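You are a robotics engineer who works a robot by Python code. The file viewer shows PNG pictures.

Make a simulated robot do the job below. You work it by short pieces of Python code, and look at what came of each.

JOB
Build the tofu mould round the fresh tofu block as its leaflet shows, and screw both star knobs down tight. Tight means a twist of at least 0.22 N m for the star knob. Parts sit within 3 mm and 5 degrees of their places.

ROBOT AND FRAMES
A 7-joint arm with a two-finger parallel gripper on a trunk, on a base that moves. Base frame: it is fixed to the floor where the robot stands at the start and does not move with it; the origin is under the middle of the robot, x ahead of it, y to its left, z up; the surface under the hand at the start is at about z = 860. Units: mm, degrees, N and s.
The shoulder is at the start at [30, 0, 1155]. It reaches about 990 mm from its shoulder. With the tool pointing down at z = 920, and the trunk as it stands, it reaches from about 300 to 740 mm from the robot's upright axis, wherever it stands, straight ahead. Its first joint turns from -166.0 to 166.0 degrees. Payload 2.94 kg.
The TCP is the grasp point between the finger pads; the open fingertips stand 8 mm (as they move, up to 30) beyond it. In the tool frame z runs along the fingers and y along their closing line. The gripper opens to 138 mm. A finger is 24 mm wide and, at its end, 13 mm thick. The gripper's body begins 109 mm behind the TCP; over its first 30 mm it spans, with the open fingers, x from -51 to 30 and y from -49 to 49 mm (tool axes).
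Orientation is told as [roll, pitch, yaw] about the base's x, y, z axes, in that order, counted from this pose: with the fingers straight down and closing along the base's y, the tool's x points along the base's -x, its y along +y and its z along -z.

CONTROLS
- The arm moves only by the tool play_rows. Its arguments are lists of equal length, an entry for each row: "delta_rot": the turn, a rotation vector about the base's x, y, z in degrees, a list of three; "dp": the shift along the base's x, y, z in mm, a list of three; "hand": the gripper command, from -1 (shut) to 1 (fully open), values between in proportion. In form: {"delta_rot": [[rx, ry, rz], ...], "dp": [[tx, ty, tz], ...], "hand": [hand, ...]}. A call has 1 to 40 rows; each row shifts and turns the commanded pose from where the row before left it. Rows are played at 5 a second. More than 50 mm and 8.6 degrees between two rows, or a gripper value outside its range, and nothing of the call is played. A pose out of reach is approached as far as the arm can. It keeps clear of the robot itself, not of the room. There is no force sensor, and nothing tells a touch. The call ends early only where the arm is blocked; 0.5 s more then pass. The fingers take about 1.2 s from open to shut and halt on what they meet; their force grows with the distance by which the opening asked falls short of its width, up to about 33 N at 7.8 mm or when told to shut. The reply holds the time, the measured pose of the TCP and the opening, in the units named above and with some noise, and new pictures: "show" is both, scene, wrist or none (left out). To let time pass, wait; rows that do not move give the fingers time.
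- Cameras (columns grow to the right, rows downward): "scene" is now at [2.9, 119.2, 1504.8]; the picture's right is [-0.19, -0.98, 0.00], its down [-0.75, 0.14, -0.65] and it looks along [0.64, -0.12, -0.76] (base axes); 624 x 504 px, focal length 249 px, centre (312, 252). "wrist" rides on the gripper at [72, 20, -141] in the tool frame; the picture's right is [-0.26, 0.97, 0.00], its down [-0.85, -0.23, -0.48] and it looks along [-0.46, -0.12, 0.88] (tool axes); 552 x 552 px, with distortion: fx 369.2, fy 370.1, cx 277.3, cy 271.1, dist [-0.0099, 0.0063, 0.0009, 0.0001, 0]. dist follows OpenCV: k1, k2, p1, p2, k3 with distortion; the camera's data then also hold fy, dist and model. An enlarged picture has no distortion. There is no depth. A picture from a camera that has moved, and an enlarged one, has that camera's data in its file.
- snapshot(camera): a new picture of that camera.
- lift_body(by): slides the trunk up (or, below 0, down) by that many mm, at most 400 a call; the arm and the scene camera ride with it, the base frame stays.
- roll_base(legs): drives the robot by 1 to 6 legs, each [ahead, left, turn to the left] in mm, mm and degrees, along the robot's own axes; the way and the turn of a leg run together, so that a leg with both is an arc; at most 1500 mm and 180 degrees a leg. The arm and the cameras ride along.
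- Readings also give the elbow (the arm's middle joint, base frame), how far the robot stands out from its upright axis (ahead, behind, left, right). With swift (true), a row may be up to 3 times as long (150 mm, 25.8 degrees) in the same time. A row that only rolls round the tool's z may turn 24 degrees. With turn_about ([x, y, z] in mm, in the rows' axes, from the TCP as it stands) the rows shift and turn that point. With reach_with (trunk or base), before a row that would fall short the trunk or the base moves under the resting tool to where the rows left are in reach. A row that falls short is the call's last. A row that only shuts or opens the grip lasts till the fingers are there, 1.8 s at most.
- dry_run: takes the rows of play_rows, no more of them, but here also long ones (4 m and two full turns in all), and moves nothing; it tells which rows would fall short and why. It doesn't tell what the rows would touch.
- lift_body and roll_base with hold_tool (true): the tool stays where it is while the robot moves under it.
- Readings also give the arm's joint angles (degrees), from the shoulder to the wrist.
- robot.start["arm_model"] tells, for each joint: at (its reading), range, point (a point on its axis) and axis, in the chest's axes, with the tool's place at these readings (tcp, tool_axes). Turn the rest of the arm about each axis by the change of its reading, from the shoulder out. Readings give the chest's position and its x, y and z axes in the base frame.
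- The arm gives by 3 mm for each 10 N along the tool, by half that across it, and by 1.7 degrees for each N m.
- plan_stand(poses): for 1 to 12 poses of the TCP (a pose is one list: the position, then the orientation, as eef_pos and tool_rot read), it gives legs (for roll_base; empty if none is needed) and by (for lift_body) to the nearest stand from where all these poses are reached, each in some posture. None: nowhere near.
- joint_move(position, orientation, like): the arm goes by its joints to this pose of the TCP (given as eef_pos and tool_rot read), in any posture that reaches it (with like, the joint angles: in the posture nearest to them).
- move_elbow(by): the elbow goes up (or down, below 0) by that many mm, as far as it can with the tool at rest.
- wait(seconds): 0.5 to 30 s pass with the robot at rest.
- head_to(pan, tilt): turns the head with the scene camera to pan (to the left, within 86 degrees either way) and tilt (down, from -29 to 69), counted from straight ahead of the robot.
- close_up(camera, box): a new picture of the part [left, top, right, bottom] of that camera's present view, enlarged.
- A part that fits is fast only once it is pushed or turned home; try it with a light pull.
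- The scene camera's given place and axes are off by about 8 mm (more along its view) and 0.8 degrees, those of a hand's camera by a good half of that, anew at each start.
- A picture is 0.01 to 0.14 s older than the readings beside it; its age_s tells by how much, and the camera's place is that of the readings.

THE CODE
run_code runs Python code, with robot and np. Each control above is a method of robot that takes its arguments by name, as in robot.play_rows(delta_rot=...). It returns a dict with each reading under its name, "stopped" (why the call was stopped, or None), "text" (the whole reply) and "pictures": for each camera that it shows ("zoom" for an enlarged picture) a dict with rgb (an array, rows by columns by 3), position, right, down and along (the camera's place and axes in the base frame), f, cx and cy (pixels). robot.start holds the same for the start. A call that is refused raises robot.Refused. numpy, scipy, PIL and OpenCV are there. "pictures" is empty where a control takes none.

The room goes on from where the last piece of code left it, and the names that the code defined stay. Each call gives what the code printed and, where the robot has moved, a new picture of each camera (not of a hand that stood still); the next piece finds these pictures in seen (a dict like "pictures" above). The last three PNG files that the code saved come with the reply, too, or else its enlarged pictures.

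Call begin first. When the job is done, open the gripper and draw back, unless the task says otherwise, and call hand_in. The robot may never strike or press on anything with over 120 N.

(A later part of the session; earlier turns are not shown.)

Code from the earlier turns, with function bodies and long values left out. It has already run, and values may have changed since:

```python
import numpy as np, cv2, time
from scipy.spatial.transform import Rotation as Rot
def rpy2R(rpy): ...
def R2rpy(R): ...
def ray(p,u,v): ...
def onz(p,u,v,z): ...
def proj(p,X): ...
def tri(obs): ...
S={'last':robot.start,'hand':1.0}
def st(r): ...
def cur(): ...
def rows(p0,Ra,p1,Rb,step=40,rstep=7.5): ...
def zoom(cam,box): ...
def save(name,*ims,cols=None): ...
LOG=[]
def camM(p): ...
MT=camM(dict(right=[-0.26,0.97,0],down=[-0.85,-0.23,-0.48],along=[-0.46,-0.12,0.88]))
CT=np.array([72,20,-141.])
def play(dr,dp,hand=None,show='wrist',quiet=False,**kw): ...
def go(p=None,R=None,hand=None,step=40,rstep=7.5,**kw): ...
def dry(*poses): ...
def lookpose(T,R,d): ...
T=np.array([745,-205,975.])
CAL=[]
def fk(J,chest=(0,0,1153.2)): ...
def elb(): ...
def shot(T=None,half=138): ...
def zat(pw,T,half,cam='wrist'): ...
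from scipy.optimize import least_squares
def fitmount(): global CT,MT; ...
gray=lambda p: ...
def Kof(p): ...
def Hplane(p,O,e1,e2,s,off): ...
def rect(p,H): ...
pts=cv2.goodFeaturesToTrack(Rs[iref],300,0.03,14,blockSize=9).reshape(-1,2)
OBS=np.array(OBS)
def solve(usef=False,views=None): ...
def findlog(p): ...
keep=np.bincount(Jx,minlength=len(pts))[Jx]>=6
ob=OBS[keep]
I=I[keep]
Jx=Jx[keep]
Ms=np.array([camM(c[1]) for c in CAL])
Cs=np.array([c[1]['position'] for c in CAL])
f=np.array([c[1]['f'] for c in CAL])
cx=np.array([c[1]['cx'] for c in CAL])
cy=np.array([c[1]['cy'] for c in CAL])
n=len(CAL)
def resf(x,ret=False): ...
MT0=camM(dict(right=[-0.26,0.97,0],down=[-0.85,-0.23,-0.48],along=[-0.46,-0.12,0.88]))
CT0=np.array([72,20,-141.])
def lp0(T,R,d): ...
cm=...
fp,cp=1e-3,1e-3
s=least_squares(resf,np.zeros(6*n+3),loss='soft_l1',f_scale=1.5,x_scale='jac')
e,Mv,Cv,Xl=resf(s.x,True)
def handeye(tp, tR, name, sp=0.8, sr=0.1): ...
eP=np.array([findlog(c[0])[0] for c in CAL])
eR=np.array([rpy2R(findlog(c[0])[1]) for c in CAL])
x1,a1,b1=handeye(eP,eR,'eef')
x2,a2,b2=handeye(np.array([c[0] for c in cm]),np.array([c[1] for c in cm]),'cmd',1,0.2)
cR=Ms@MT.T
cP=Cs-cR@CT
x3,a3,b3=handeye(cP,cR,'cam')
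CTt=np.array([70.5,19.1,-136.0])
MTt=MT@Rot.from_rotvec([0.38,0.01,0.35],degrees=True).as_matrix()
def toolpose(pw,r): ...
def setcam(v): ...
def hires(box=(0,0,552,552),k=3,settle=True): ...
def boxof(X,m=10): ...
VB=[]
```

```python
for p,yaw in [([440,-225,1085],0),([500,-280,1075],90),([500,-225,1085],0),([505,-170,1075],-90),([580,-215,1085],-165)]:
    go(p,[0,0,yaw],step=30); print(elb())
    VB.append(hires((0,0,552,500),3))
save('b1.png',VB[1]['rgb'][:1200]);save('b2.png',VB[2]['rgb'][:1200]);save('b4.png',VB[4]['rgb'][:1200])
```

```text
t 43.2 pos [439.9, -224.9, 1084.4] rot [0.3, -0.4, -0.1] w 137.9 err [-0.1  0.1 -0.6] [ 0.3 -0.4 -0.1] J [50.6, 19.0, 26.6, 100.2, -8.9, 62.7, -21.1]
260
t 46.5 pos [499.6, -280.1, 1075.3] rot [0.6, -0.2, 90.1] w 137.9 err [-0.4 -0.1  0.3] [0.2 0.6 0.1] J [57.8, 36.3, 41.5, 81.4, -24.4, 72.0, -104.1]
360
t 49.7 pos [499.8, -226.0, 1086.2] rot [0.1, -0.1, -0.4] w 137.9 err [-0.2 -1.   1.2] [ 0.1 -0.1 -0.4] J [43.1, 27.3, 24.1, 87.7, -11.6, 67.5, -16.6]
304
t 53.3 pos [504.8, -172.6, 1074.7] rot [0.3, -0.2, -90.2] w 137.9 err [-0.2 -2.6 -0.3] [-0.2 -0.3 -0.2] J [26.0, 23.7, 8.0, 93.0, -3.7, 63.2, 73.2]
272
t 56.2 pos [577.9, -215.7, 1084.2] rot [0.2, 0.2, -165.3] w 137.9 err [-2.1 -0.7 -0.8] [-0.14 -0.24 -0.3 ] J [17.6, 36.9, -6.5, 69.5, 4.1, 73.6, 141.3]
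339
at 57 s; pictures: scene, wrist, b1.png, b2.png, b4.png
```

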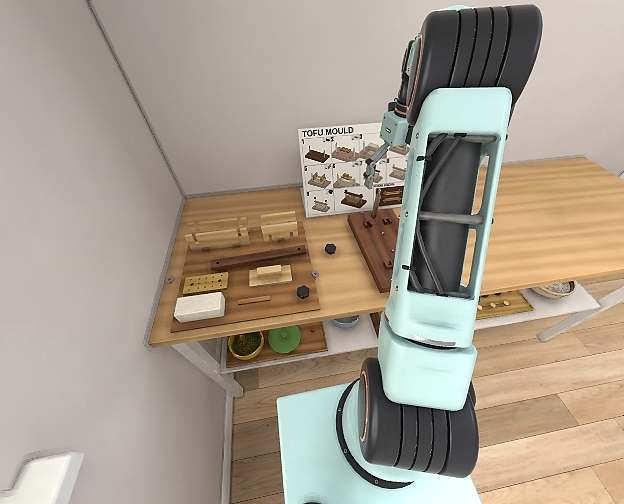

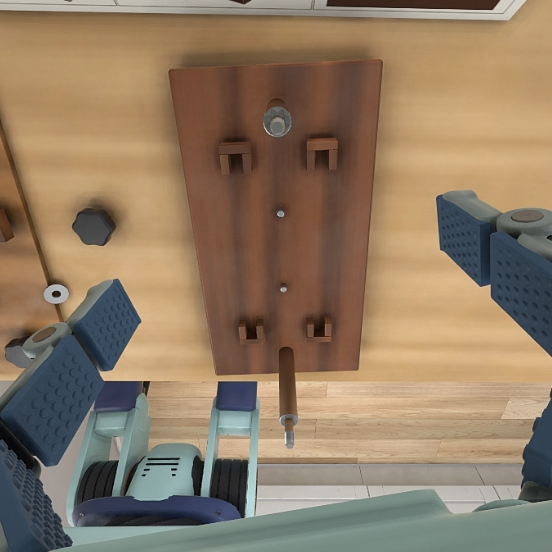

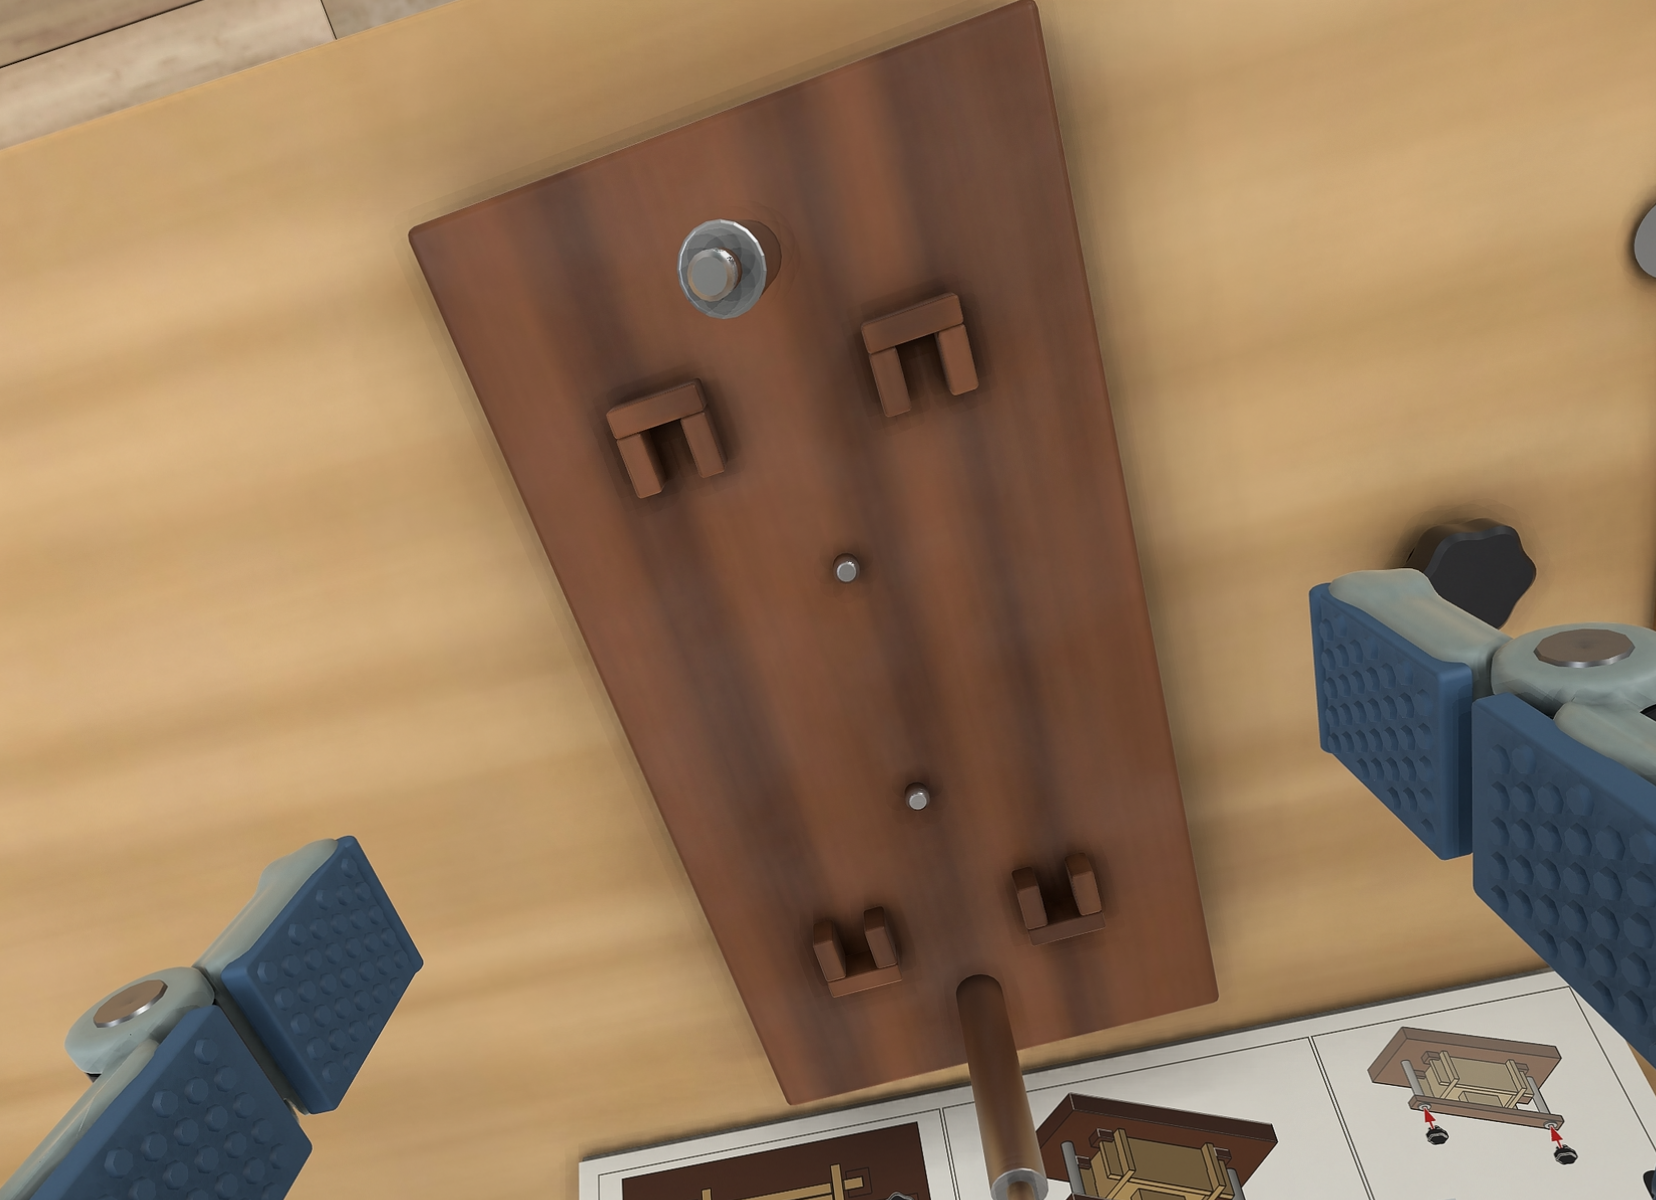

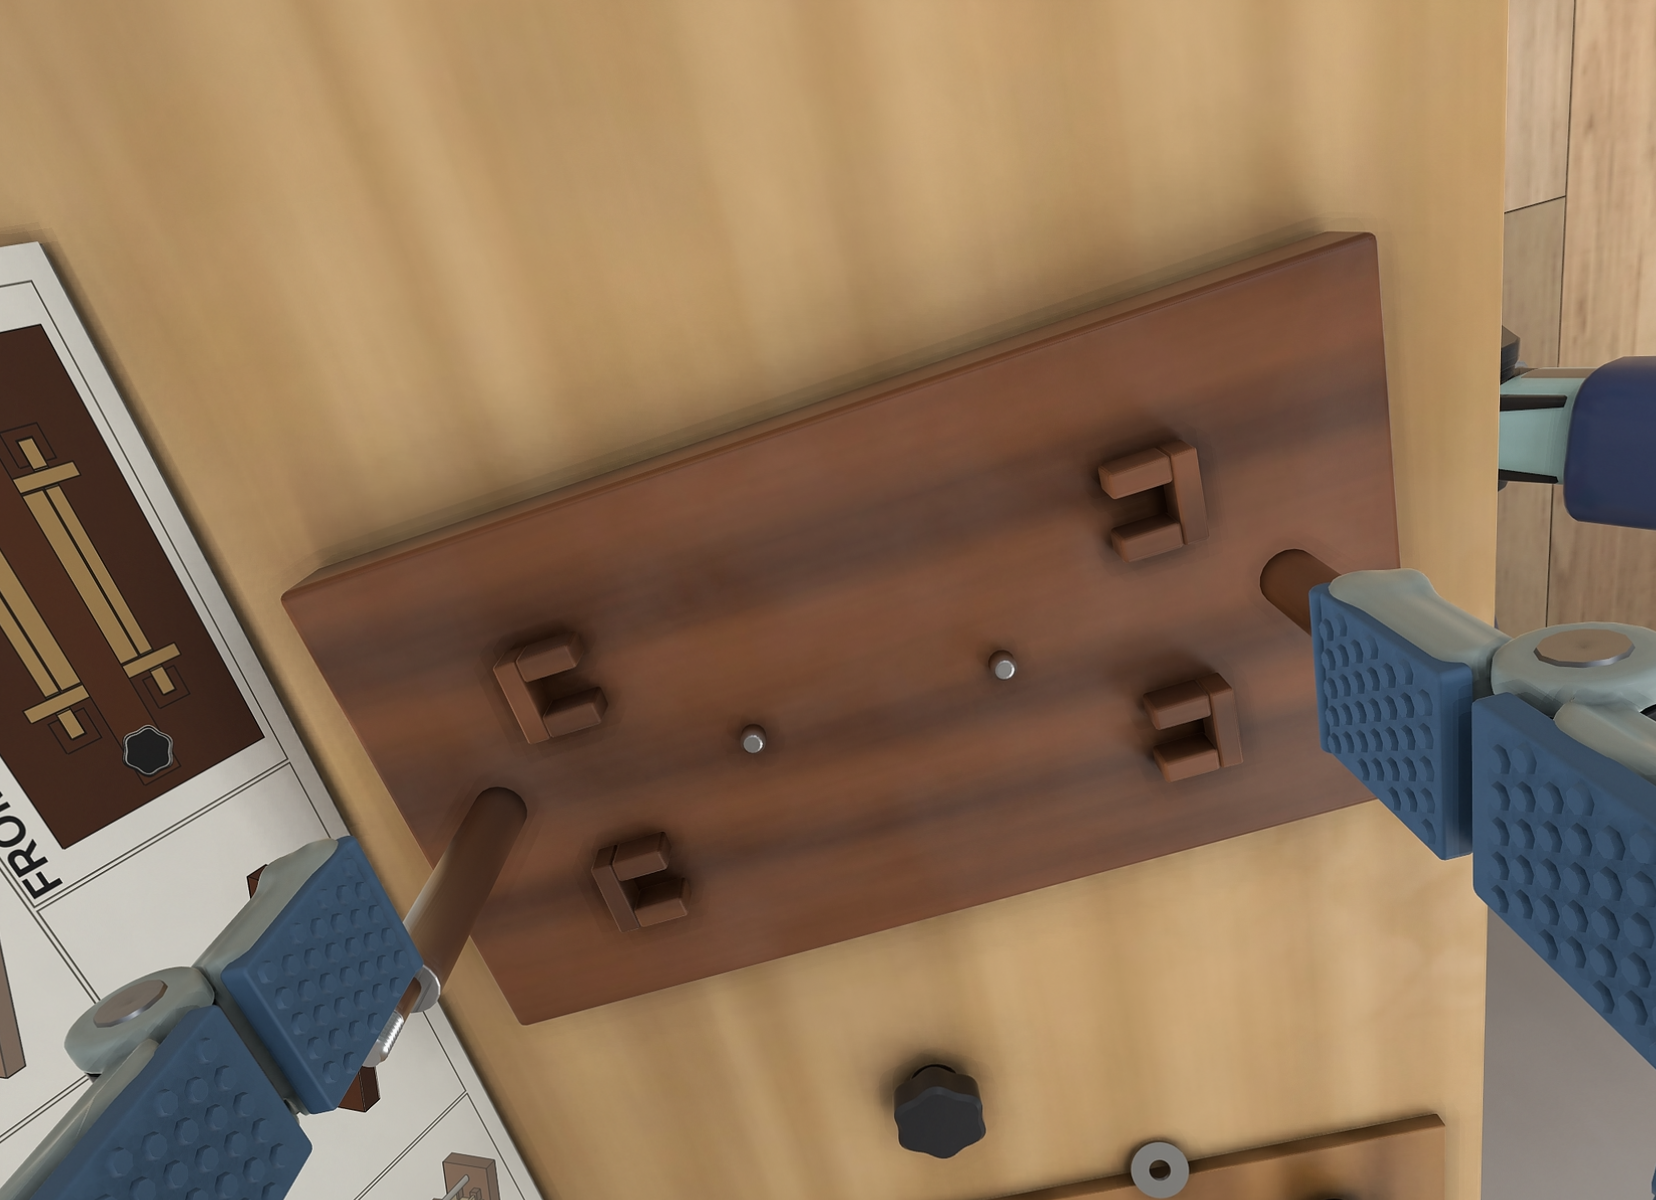

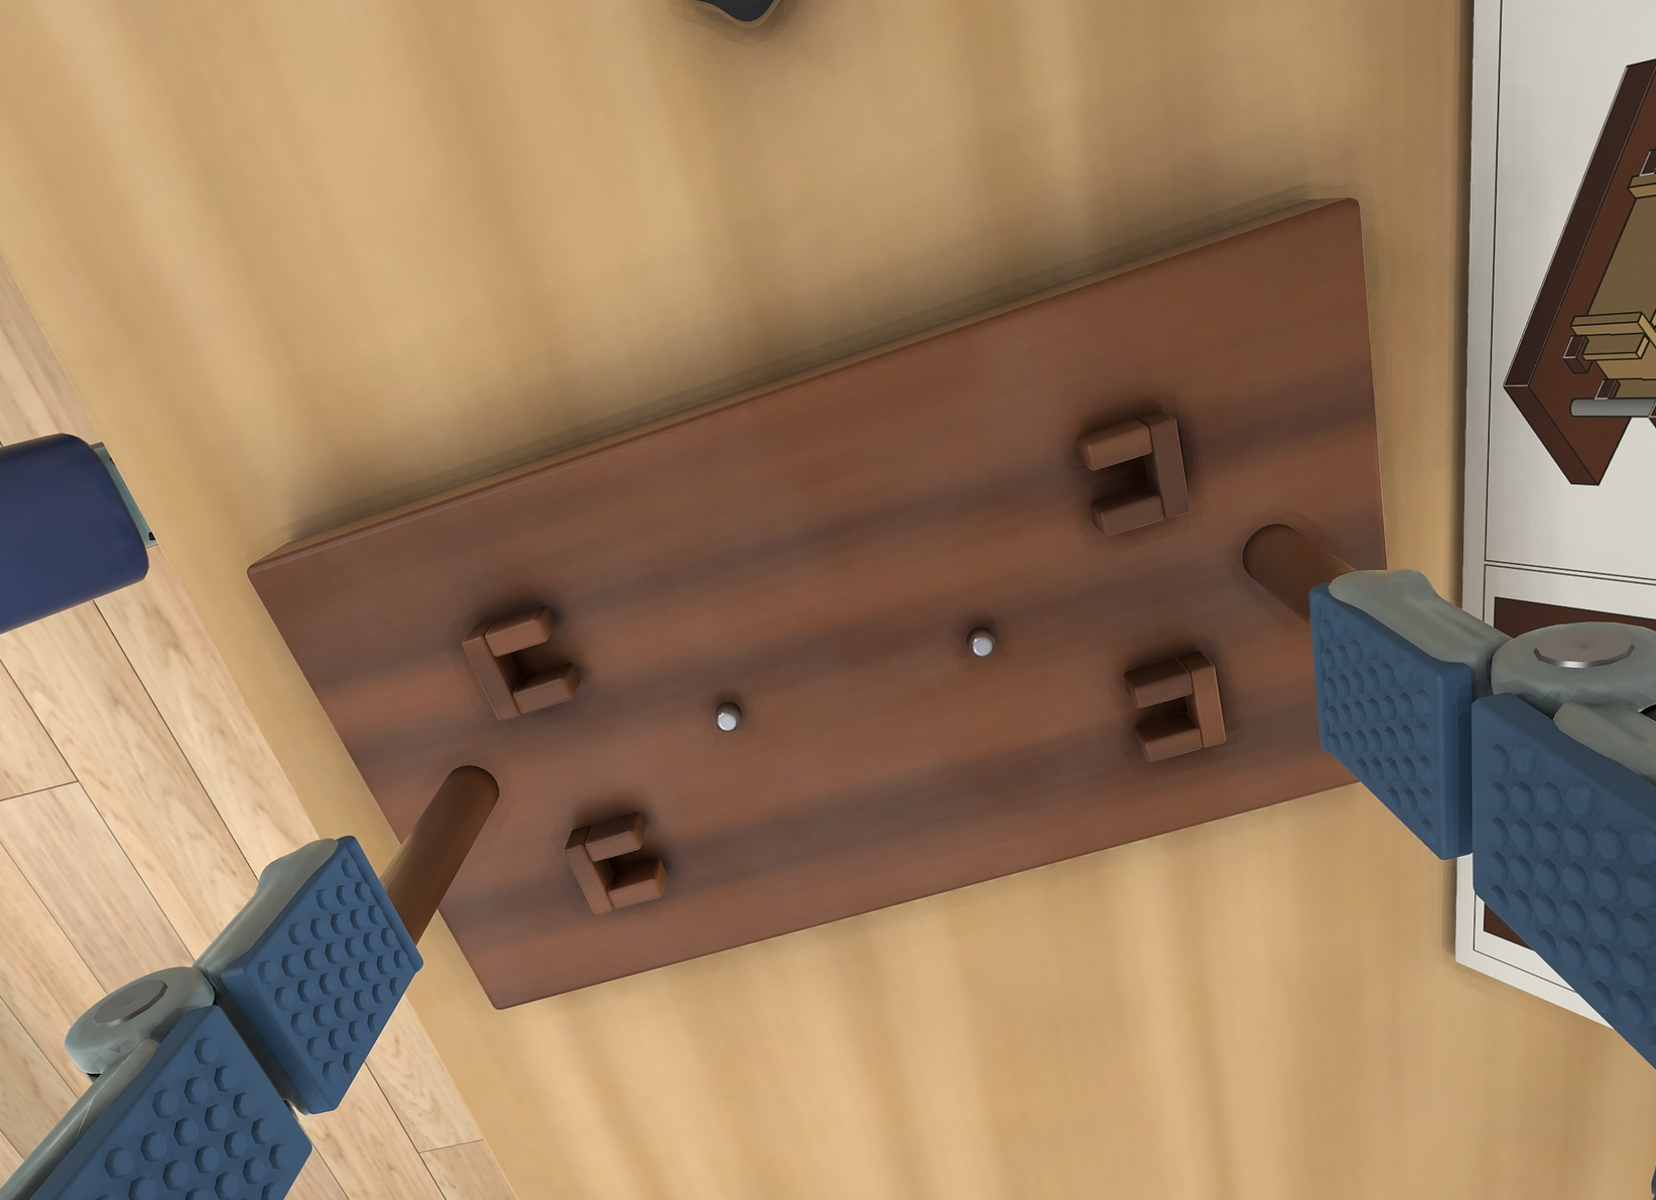

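```python
import os,glob
pt={
'pinN':{0:(554,292),1:(846,571),2:(1005,669),4:(728,718)},
'pinF':{0:(646,577),1:(918,801),2:(753,743),4:(982,646)},
'cNR':{1:(407,231),2:(1377,234),4:(497,1011)},
'cNL':{1:(1036,-2),4:(246,571)},
'cFR':{0:(523,950),1:(790,1106),2:(280,597)},
'cFL':{0:(988,824),1:(1219,1001),2:(524,1026),4:(1360,199)},
'sNR_oR':{0:(269,83),1:(606,412),2:(1195,445),4:(594,914)},
'sNR_oL':{0:(374,47),1:(700,379),2:(1208,538),4:(565,836)},
'sNL_oR':{1:(861,326),2:(1231,682),4:(500,721)},
'sNL_oL':{1:(957,293),2:(1242,762),4:(462,641)},
'sFR_oR':{0:(558,811),1:(834,998),2:(492,661),4:(1226,741)},
'sFL_oL':{0:(859,727),1:(1105,927),2:(621,931),4:(1178,417)},
'tipF':{0:(759,1049),5:(277*3+2,123*3+2)},
'tipN':{1:(709,274),5:(289.5*3,445*3)},
}
for k,o in pt.items():
    print(k,*tri([(VB[i],*uv) for i,uv in o.items()]))
print(len(glob.glob('*.png')))
```

```text
pinN [ 458.92 -223.76  897.94] [0.28, 0.73, 0.7, 0.79]
pinF [ 538.66 -221.36  899.07] [0.23, 0.44, 0.38, 0.48]
cNR [ 342.8  -311.37  892.22] [0.45, 0.35, 0.54]
cNL [ 337.34 -143.66  890.89] [0.05, 0.05]
cFR [ 659.   -301.27  892.91] [0.14, 0.17, 0.03]
cFL [ 654.51 -133.58  891.94] [0.42, 0.46, 0.92, 1.28]
sNR_oR [ 397.44 -274.68  905.32] [0.24, 0.31, 0.16, 0.12]
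sNR_oL [ 396.66 -247.86  900.81] [0.75, 0.61, 1.0, 1.0]
sNL_oR [ 395.13 -203.28  904.35] [0.15, 0.1, 0.15]
sNL_oL [ 394.7  -176.95  905.25] [0.61, 0.48, 0.22]
sFR_oR [ 603.52 -268.88  904.55] [0.51, 0.77, 0.75, 0.5]
sFL_oL [ 600.54 -170.63  905.13] [0.45, 0.59, 0.64, 0.99]
tipF [ 627.97 -218.59 1008.82] [0.12, 0.12]
tipN [ 371.59 -226.66 1011.48] [0.5, 0.5]
8
at 57 s; pictures: none, as the robot has not moved
```

```python
from scipy.ndimage import map_coordinates
def T4(p=(0,0,0),yaw=0,rx=0,ry=0):
    M=np.eye(4); M[:3,:3]=Rot.from_euler('xyz',[rx,ry,yaw],degrees=True).as_matrix(); M[:3,3]=p; return M
def TR(p,R): M=np.eye(4); M[:3,:3]=R; M[:3,3]=p; return M
def ap(M,X): return np.asarray(X,float)@M[:3,:3].T+M[:3,3]
def Box(M,x0,x1,y0,y1,z0,z1,r=0.6,edges='tv',n=None): return dict(k='box',M=M,lo=np.array([min(x0,x1),min(y0,y1),z0]),hi=np.array([max(x0,x1),max(y0,y1),z1]),r=r,edges=edges,n=n)
def Cyl(M,x,y,r,z0,z1,edges='ts',solid=True): return dict(k='cyl',M=M@T4((x,y,0)),r=r,z0=z0,z1=z1,edges=edges,solid=solid)
def samples(prims,C,cnt):
    Xs=[];Ts=[];Ws=[]
    for ip,q in enumerate(prims):
        M=q['M']; c=M[:3,:3].T@(C-M[:3,3]); X=[];Tn=[];Wt=[]
        if q['k']=='box':
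            lo,hi,r=q['lo'],q['hi'],q['r']
            for a in range(3):
                b1,b2=[i for i in range(3) if i!=a]
                for s1 in(-1,1):
                    for s2 in(-1,1):
                        typ='v' if a==2 else ('t' if s2>0 else 'b')
                        if typ not in q['edges'] and (typ+'xy'[min(a,1)]).upper() not in q['edges']: continue
                        n=cnt.setdefault((ip,a),int(np.clip((hi[a]-lo[a])/2.5,3,40)))
                        m=min(1.5,(hi[a]-lo[a])/4)
                        P=np.zeros((n,3)); P[:,a]=np.linspace(lo[a]+m,hi[a]-m,n); P[:,b1]=hi[b1] if s1>0 else lo[b1]; P[:,b2]=hi[b2] if s2>0 else lo[b2]
                        d=c-P[0]; f1=d[b1]*s1; f2=d[b2]*s2
                        if f1>0 and f2>0: m1=m2=.7071; w=0.4
                        elif f1<=0 and f2<=0: m1=m2=1; w=0
                        else: h=np.hypot(f1,f2); m1,m2=abs(f2)/h,abs(f1)/h; w=1
                        P[:,b1]+=s1*r*(m1-1); P[:,b2]+=s2*r*(m2-1)
                        X.append(P); Tn.append(np.tile(np.eye(3)[a],(n,1))); Wt.append(np.full(n,w))
        else:
            r=q['r']; th=np.arange(24)*np.pi/12
            for typ,z in(('t',q['z1']),('b',q['z0'])):
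                if typ in q['edges']:
                    X.append(np.c_[r*np.cos(th),r*np.sin(th),np.full(24,z)]); Tn.append(np.c_[-np.sin(th),np.cos(th),0*th]); Wt.append(np.ones(24))
            if 's' in q['edges']:
                D=np.hypot(c[0],c[1]); a0=np.arctan2(c[1],c[0]); da=np.arccos(min(r/D,1)); n=cnt.setdefault((ip,'s'),int(np.clip((q['z1']-q['z0'])/2.5,3,30)))
                for a in(a0+da,a0-da):
                    X.append(np.c_[np.full(n,r*np.cos(a)),np.full(n,r*np.sin(a)),np.linspace(q['z0']+1,q['z1']-1,n)]); Tn.append(np.tile([0,0,1.],(n,1))); Wt.append(np.full(n,1. if D>3*r else 0))
        if X: Xs.append(ap(M,np.vstack(X))); Ts.append(np.vstack(Tn)@M[:3,:3].T); Ws.append(np.concatenate(Wt)*q.get('w',1))
    return np.vstack(Xs),np.vstack(Ts),np.concatenate(Ws)
def visible(prims,C,X):
    vis=np.ones(len(X),bool)
    for q in prims:
        M=q['M']; c=M[:3,:3].T@(C-M[:3,3]); P=(X-M[:3,3])@M[:3,:3]; d=P-c; d[np.abs(d)<1e-9]=1e-9; L=np.linalg.norm(d,axis=1)
        if q['k']=='box':
            e=q['r']*0.75+0.1; t1=(q['lo']+e-c)/d; t2=(q['hi']-e-c)/d
            tn=np.minimum(t1,t2).max(1); tf=np.maximum(t1,t2).min(1)
        else:
            if not q['solid']: continue
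            r=q['r']-0.15; A=d[:,0]**2+d[:,1]**2; B=d[:,:2]@c[:2]; Dq=B*B-A*(c[0]**2+c[1]**2-r*r); sq=np.sqrt(np.maximum(Dq,0))
            t1=(q['z0']+.1-c[2])/d[:,2]; t2=(q['z1']-.1-c[2])/d[:,2]
            tn=np.maximum((-B-sq)/A,np.minimum(t1,t2)); tf=np.where(Dq>0,np.minimum((-B+sq)/A,np.maximum(t1,t2)),-1)
        vis&=~((tn<tf)&(tn<1-0.2/L)&(tf>0))
    return vis
def prep(v):
    if 'fl' not in v:
        im=np.float32(v['rgb']); v['fl']=cv2.GaussianBlur(np.sqrt(im+4)*16,(0,0),1.0)
        b=cv2.GaussianBlur(im,(0,0),2); m=np.uint8((b[...,2]>b[...,0]*1.25+3)|((b[...,1]>b[...,0]*1.06+2)))
        m=cv2.morphologyEx(m,cv2.MORPH_OPEN,np.ones((9,9),np.uint8)); v['mask']=cv2.dilate(m,np.ones((13,13),np.uint8))>0
    return v
def vcam(v,y=None,mo=None):
    M=camM(v) if 'M' not in v else v['M']; C=np.array(v['position'],float)
    if mo is not None and 'tR' in v:
        C=C+v['tR']@mo[:3]; M=M@Rot.from_rotvec(mo[3:],degrees=True).as_matrix()
    if y is not None:
        C=C+y[:3]; M=Rot.from_rotvec(y[3:],degrees=True).as_matrix()@M
    return C,M
def pj(v,C,M,X):
    c=(X-C)@M; return np.c_[v['f']*c[:,0]/c[:,2]+v['cx'],v['f']*c[:,1]/c[:,2]+v['cy']]
def findedges(v,C,M,prims,cnt,srch,thr=1.2):
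    X,Tn,W=samples(prims,C,cnt); ok=(W>0)&visible(prims,C,X)&(((X-C)@M)[:,2]>20)
    u=pj(v,C,M,X); t=pj(v,C,M,X+0.2*Tn)-u; t/=np.linalg.norm(t,axis=1)[:,None]+1e-12; nn=np.c_[-t[:,1],t[:,0]]
    H,Wd=v['rgb'].shape[:2]; ok&=(u[:,0]>4)&(u[:,0]<Wd-5)&(u[:,1]>4)&(u[:,1]<H-5)
    idx=np.where(ok)[0]; idx=idx[~v['mask'][u[idx,1].astype(int),u[idx,0].astype(int)]]
    if len(idx)==0: return idx,np.zeros((0,2)),np.zeros((0,2)),np.zeros(0)
    s=np.arange(-srch-1,srch+1.01,0.5); prof=0
    for a in(-2,0,2):
        P=u[idx,None]+nn[idx,None]*s[None,:,None]+t[idx,None]*a
        prof=prof+cv2.remap(v['fl'],np.float32(P[...,0]),np.float32(P[...,1]),cv2.INTER_LINEAR,borderMode=cv2.BORDER_REPLICATE)/3
    g=np.linalg.norm(prof[:,2:]-prof[:,:-2],axis=2); s=s[1:-1]
    k=np.argmax(g*np.exp(-0.5*(s/(srch*0.9))**2),1); ar=np.arange(len(idx))
    for _ in range(3):
        kk=np.clip(k,1,len(s)-2); k=kk+np.argmax(np.c_[g[ar,kk-1],g[ar,kk],g[ar,kk+1]],1)-1
    good=(k>0)&(k<len(s)-1); k=np.clip(k,1,len(s)-2); g0,g1,g2=g[ar,k-1],g[ar,k],g[ar,k+1]
    off=s[k]+0.5*np.clip(0.5*(g0-g2)/(g0-2*g1+g2-1e-9),-1,1); good&=g1>thr
    w=W[idx]*np.minimum(g1/5,1)
    idx=idx[good]; return idx,u[idx]+nn[idx]*off[good,None],nn[idx],w[good]
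def fit(views,model,p,free,srch=(10,5,3),sv=(0.5,0.06),mount=None,prior={},quiet=False,y0=None,fixv=()):
    p=dict(p); nv=len(views); nf=len(free)
    for v in views: prep(v); v['M']=np.array([v['right'],v['down'],v['along']]).T
    x=np.r_[[p[k] for k in free],np.zeros(6*nv) if y0 is None else np.ravel(y0),np.zeros(6)]; x00=x.copy(); cnt={}
    sp=np.r_[[prior.get(k,30.) for k in free],np.concatenate([[1e-3]*6 if i in fixv else [sv[0]]*3+[sv[1]]*3 for i in range(nv)]),[1e-3]*6 if mount is None else [mount[0]]*3+[mount[1]]*3]
    mu=np.r_[x[:nf],np.zeros(6*nv+6)]
    def un(x): q=dict(p); q.update(zip(free,x[:nf])); return q,x[nf:nf+6*nv].reshape(nv,6),x[-6:]
    for sr in srch:
        q,y,mo=un(x); E=[]
        for i,v in enumerate(views):
            C,M=vcam(v,y[i],mo); E.append(findedges(v,C,M,model(q,v),cnt,sr))
        def rv(x,i,Xc=None):
            q,y,mo=un(x); v=views[i]; C,M=vcam(v,y[i],mo); idx,U,N,w=E[i]
            X=samples(model(q,v),C,cnt)[0][idx] if Xc is None else Xc
            return ((pj(v,C,M,X)-U)*N).sum(1),X
        r0=[rv(x,i) for i in range(nv)]; Jm=[]
        for i in range(nv):
            Ji=np.zeros((len(r0[i][0]),len(x)))
            for j in list(range(nf))+list(range(nf+6*i,nf+6*i+6))+(list(range(len(x)-6,len(x))) if mount else []):
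                xx=x.copy(); xx[j]+=1e-3; Ji[:,j]=(rv(xx,i,None if j<nf else r0[i][1])[0]-r0[i][0])/1e-3
            Jm.append(Ji)
        Jm=np.vstack(Jm); r=np.concatenate([a[0] for a in r0]); w=np.concatenate([e[3] for e in E]); dx=np.zeros(len(x))
        for it in range(12):
            e=r+Jm@dx; c=max(1.0,sr/2.5*0.8**it); ww=w/(1+(e/c)**2)**2/1.5**2
            A=Jm.T@(Jm*ww[:,None])+np.diag(1/sp**2); dx=-np.linalg.solve(A,Jm.T@(ww*r)+(x-mu)/sp**2)
        x=x+dx; e=r+Jm@dx
    q,y,mo=un(x); sd=np.sqrt(np.diag(np.linalg.inv(A)))
    for i,v in enumerate(views): v['fit']=vcam(v,y[i],mo); v['y']=y[i]; v['E']=E[i]
    if not quiet:
        print(' '.join(f'{k}={q[k]:.2f}({s_:.2f})' for k,s_ in zip(free,sd)),'| n',len(r),'medres %.2f'%np.median(np.abs(e)),'inl %.2f'%np.mean(np.abs(e)<1.5))
        if mount: print('mount',mo,sd[-6:])
    q['_mo']=mo; q['_y']=y; return q
def draw(v,prims,crop=True,scale=1,m=40,col=(0,255,0),size=None,usefit=True):
    C,M=v['fit'] if ('fit' in v and usefit) else (np.array(v['position']),camM(v))
    X,Tn,W=samples(prims,C,{}); ok=(W>0)&visible(prims,C,X)&(((X-C)@M)[:,2]>20); u=pj(v,C,M,X[ok]); H,Wd=v['rgb'].shape[:2]
    u=u[(u[:,0]>0)&(u[:,0]<Wd)&(u[:,1]>0)&(u[:,1]<H)]
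    if crop is True: l,t=np.maximum(u.min(0)-m,0).astype(int); r,b=np.minimum(u.max(0)+m,[Wd,H]).astype(int)
    elif crop is False: l,t,r,b=0,0,Wd,H
    else: l,t,r,b=[int(a) for a in crop]
    im=v['rgb'][t:b,l:r]
    if size: scale=size/max(im.shape[:2])
    im=cv2.resize(im,None,fx=scale,fy=scale,interpolation=cv2.INTER_AREA if scale<1 else cv2.INTER_CUBIC)
    for a in ((u-[l,t]+.5)*scale-.5): cv2.circle(im,(int(a[0]*16),int(a[1]*16)),14,col,-1,cv2.LINE_AA,4)
    return im
def boardM(p): return T4((p['bx'],p['by'],p['bz']),p['byaw'])
def board(p,v=None,M=None,pins=True,studs=True):
    M=boardM(p) if M is None else M; P=[Box(M,-p['L'],p['L'],-p['W'],p['W'],-30,0,r=1.2,edges='t')]
    for s in(-1,1):
        if pins: P+=[Cyl(M,s*p['pin'],0,p['pinr'],0,p['pinh'],edges='t')]
        P+=[Cyl(M,s*p['post'],0,p['postr'],0,p['posth'],edges='ts')]
        if studs: P+=[Cyl(M,s*p['post'],0,p['studr'],p['posth'],p['studh']-1.2,edges='s'),Cyl(M,s*p['post'],0,p['tipr'],p['studh']-1.2,p['studh'],edges='t')]
        for t in(-1,1):
            yc=t*p['sy']
            P+=[Box(M,s*p['sx1'],s*p['sx2'],yc-p['so'],yc+p['so'],0,p['sh'],edges='t')]
            for k in(-1,1): P+=[Box(M,s*p['sx0'],s*p['sx1'],yc+k*p['si'],yc+k*p['so'],0,p['sh'],edges='t')]
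    return P
PB=dict(bx=498.7,by=-222.5,bz=892,byaw=1.8,L=158,W=84,pin=40,pinr=2.4,pinh=6.5,post=128,postr=8,posth=94,studr=4,studh=118,tipr=2.9,sy=36,sx0=80,sx1=96,sx2=103,so=13,si=6,sh=13)
PB=fit(VB,board,PB,['bx','by','bz','byaw','L','W','post','posth'],srch=(14,10,6),mount=(2,0.05))
PB=fit(VB,board,PB,[k for k in PB if k[0]!='_'],srch=(7,5,4,3,3),mount=(2,0.05),y0=PB['_y'])
print(PB['_y'])
save('f.png',draw(VB[1],board(PB),size=1000),draw(VB[2],board(PB),size=1000))
```

```text
bx=499.28(0.24) by=-222.40(0.24) bz=893.51(2.01) byaw=1.82(0.06) L=158.57(0.06) W=84.08(0.04) post=126.06(0.07) posth=93.92(0.15) | n 3339 medres 0.83 inl 0.69
mount [-0.42 -0.07 -0.01 -0.04  0.01 -0.  ] [0.26 0.27 1.99 0.03 0.03 0.05]
bx=499.18(0.28) by=-222.39(0.24) bz=891.65(3.08) byaw=1.80(0.06) L=159.49(1.14) W=84.57(0.60) pin=40.00(0.29) pinr=2.84(0.04) pinh=7.47(0.19) post=126.98(0.90) postr=8.42(0.06) posth=94.93(0.71) studr=3.89(0.05) studh=119.63(0.88) tipr=3.93(0.05) sy=36.01(0.26) sx0=78.97(0.57) sx1=95.66(0.68) sx2=103.07(0.74) so=12.94(0.10) si=5.62(0.05) sh=14.60(0.18) | n 3277 medres 0.22 inl 0.92
mount [-0.14 -0.03 -0.01 -0.02  0.01  0.  ] [0.86 0.31 1.99 0.03 0.03 0.05]
[[ 0.03  0.42  0.54 -0.03 -0.02  0.01]
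 [ 0.15  0.47  0.01  0.06 -0.03 -0.01]
 [ 0.16 -0.49  0.48 -0.01 -0.   -0.06]
 [ 0.06 -0.57 -0.6  -0.08 -0.    0.02]
 [-0.02  0.09 -0.35  0.02 -0.01  0.01]
 [-0.38  0.07 -0.08 -0.04 -0.    0.02]]
at 57 s; pictures: f.png
```

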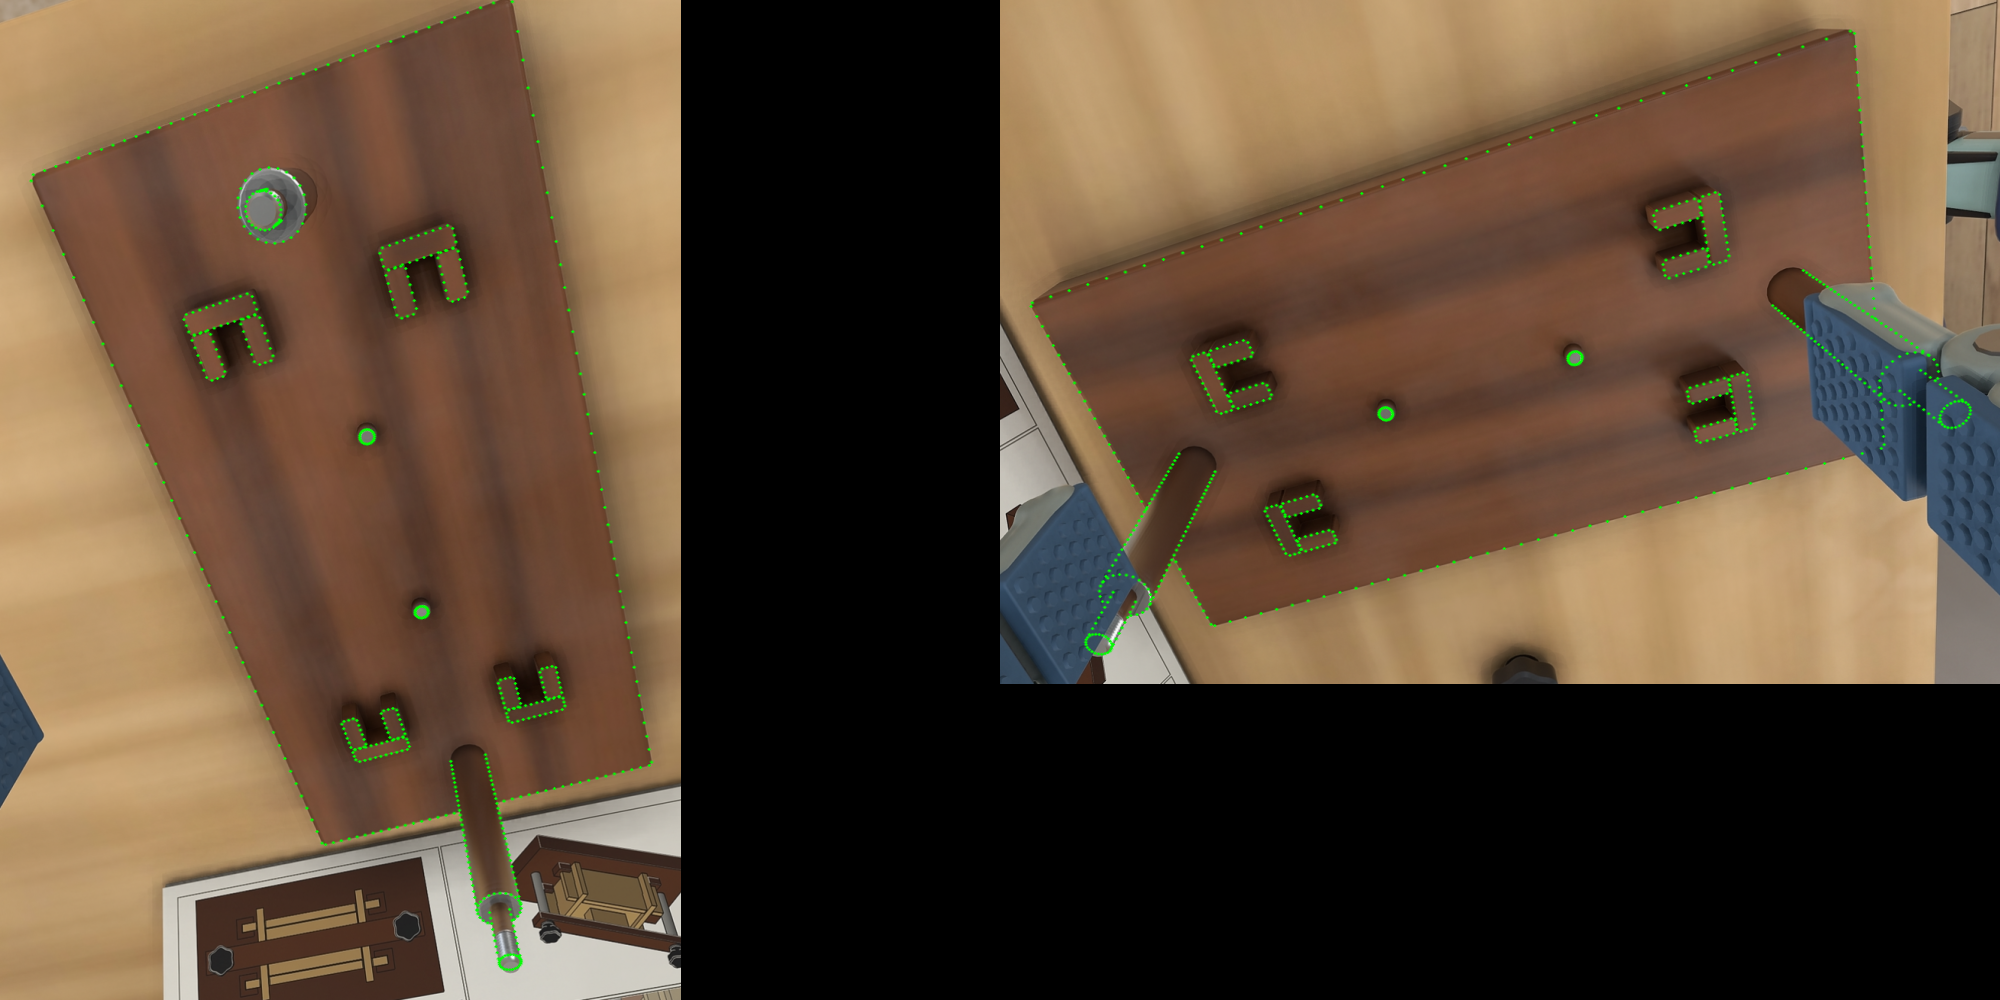

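```python
VT=[]
go([530,-150,1085],[0,0,-80],step=30); print(elb())
go([500,0,1070],[0,0,0],step=30); print(elb(),S['last']['elbow'])
VT.append(hires((0,0,552,500),3))
go([540,150,1050],[0,0,0],step=30); print(elb(),S['last']['elbow'])
VT.append(hires((0,0,552,500),3))
save('t0.png',cv2.resize(VT[0]['rgb'],None,fx=2/3,fy=2/3,interpolation=cv2.INTER_AREA));save('t1.png',VT[1]['rgb'][:1200])
```

```text
t 59.4 pos [529.1, -150.4, 1084.6] rot [0.2, -0.3, -79.8] w 137.9 err [-0.9 -0.4 -0.4] [-0.26 -0.25  0.2 ] J [25.1, 25.8, 11.4, 88.2, -5.6, 66.2, 67.3]
283
t 62.0 pos [501.0, -2.3, 1069.0] rot [0.3, -0.1, 0.0] w 137.9 err [ 1.  -2.3 -1. ] [ 0.3 -0.1  0. ] J [25.4, 21.2, 30.9, 100.7, -11.8, 61.2, 9.4]
249 [178.7, -52.3, 1479.8]
t 64.1 pos [539.9, 148.9, 1049.3] rot [0.3, 0.0, -0.1] w 137.9 err [-0.1 -1.1 -0.7] [ 0.3 -0.  -0.1] J [5.1, 32.0, 30.1, 88.4, -16.9, 64.1, 28.7]
281 [245.8, -2.4, 1444.5]
at 65 s; pictures: scene, wrist, t0.png, t1.png
```

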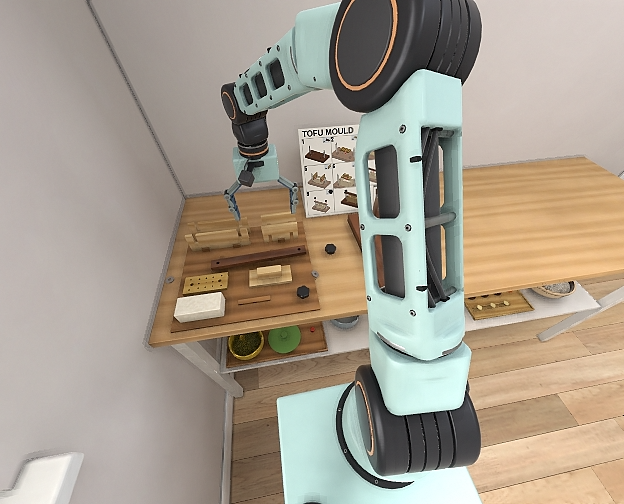

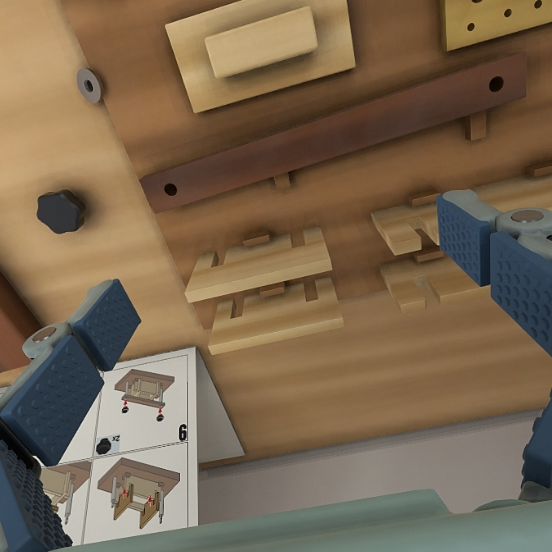

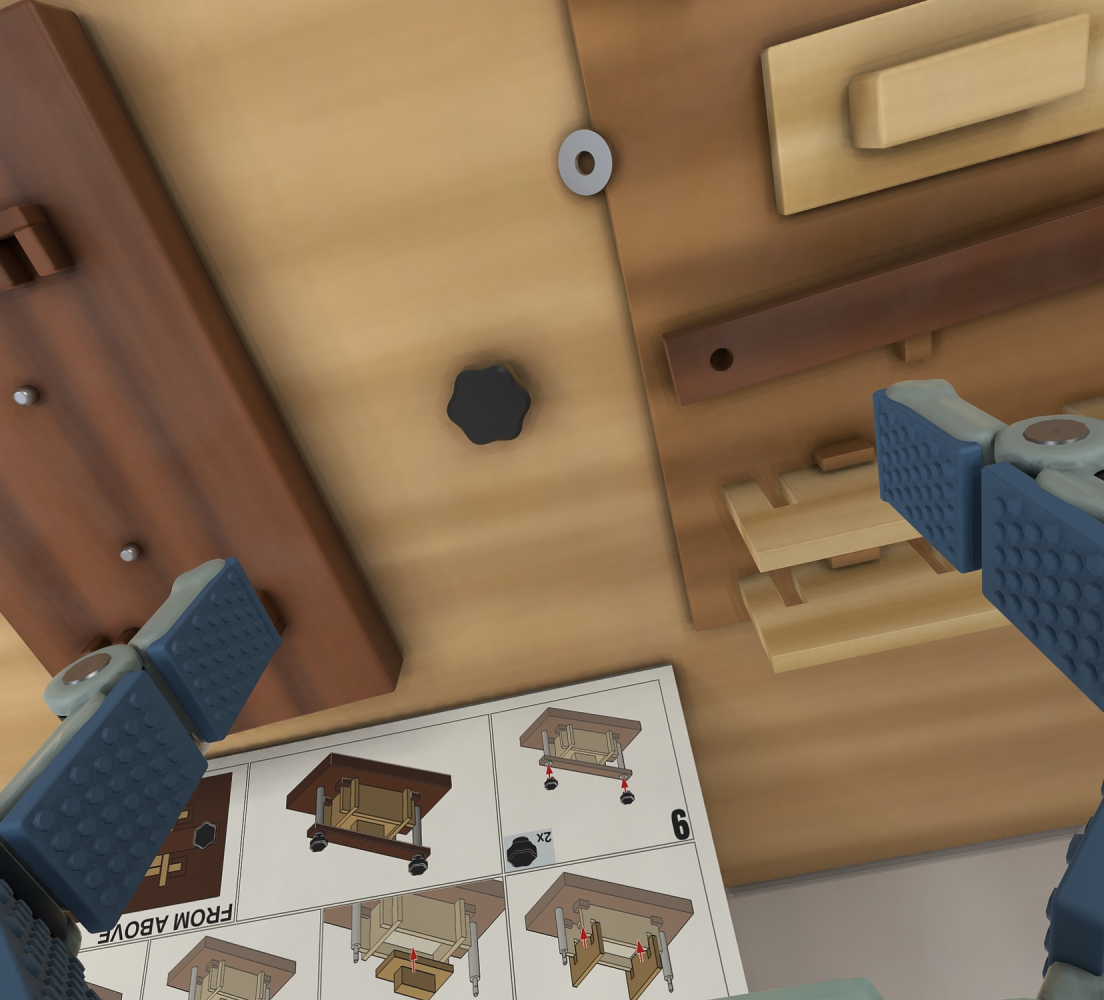

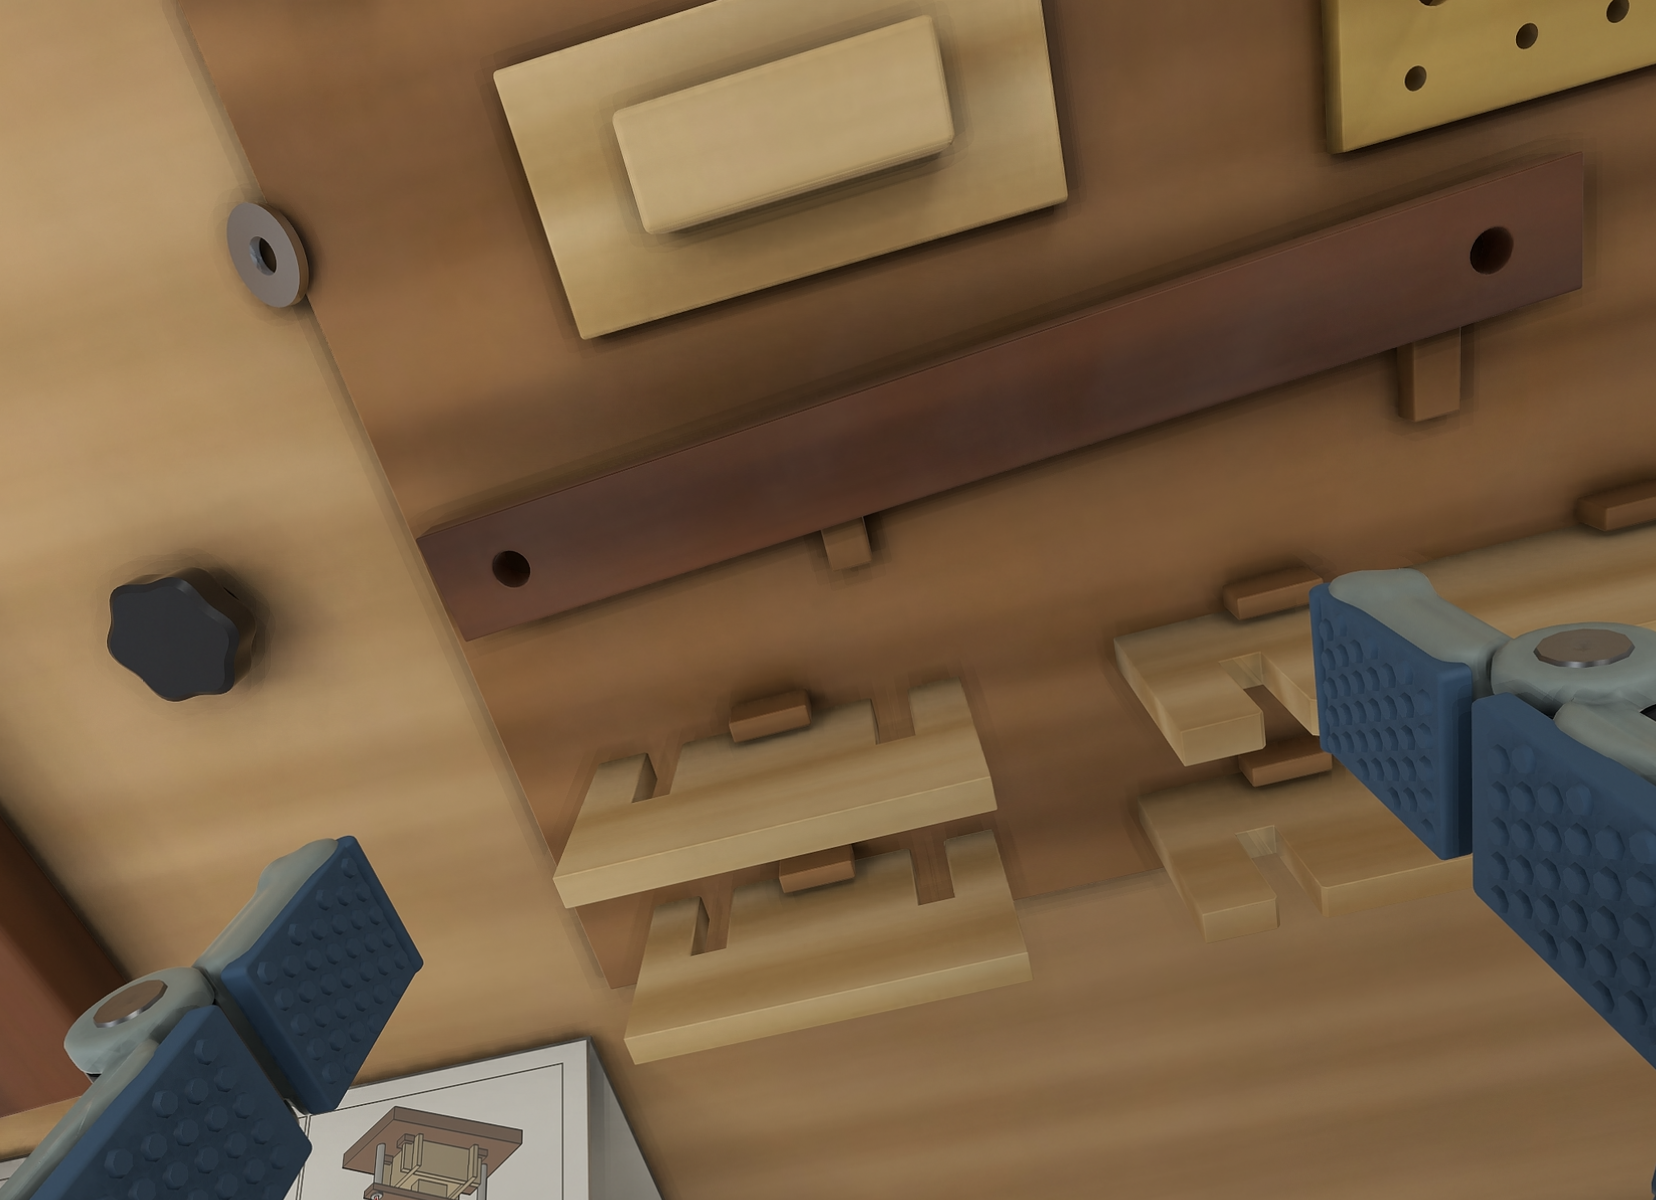

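```python
for p,yaw in [([570,310,1040],0),([420,340,1040],0),([420,150,1040],0)]:
    go(p,[0,0,yaw],step=30); print(elb(),S['last']['elbow'])
    VT.append(hires((0,0,552,500),3))
sm=lambda v,s=2/3: cv2.resize(v['rgb'][:1200],None,fx=s,fy=s,interpolation=cv2.INTER_AREA)
save('t2.png',sm(VT[2]));save('t3.png',sm(VT[3]));save('t4.png',sm(VT[4]))
```

```text
t 66.2 pos [568.7, 310.1, 1036.9] rot [0.3, 0.0, -0.1] w 137.9 err [-1.3  0.1 -3.1] [ 0.3 -0.  -0.1] J [-14.9, 47.4, 28.6, 63.6, -21.3, 73.6, 41.4]
330 [302.5, 90.2, 1377.5]
t 68.3 pos [419.3, 338.4, 1039.5] rot [0.5, -0.3, -0.1] w 137.9 err [-0.7 -1.6 -0.5] [ 0.5 -0.3 -0.1] J [-17.2, 30.4, 32.5, 93.5, -18.0, 60.8, 54.8]
234 [223.5, 75.7, 1449.7]
t 70.6 pos [421.6, 150.2, 1038.0] rot [0.5, -0.2, 0.0] w 137.9 err [ 1.6  0.2 -2. ] [ 0.5 -0.2  0. ] J [7.3, 15.8, 32.1, 113.6, -10.0, 53.0, 29.9]
197 [158.7, 2.4, 1493.8]
at 71 s; pictures: scene, wrist, t2.png, t3.png, t4.png
```

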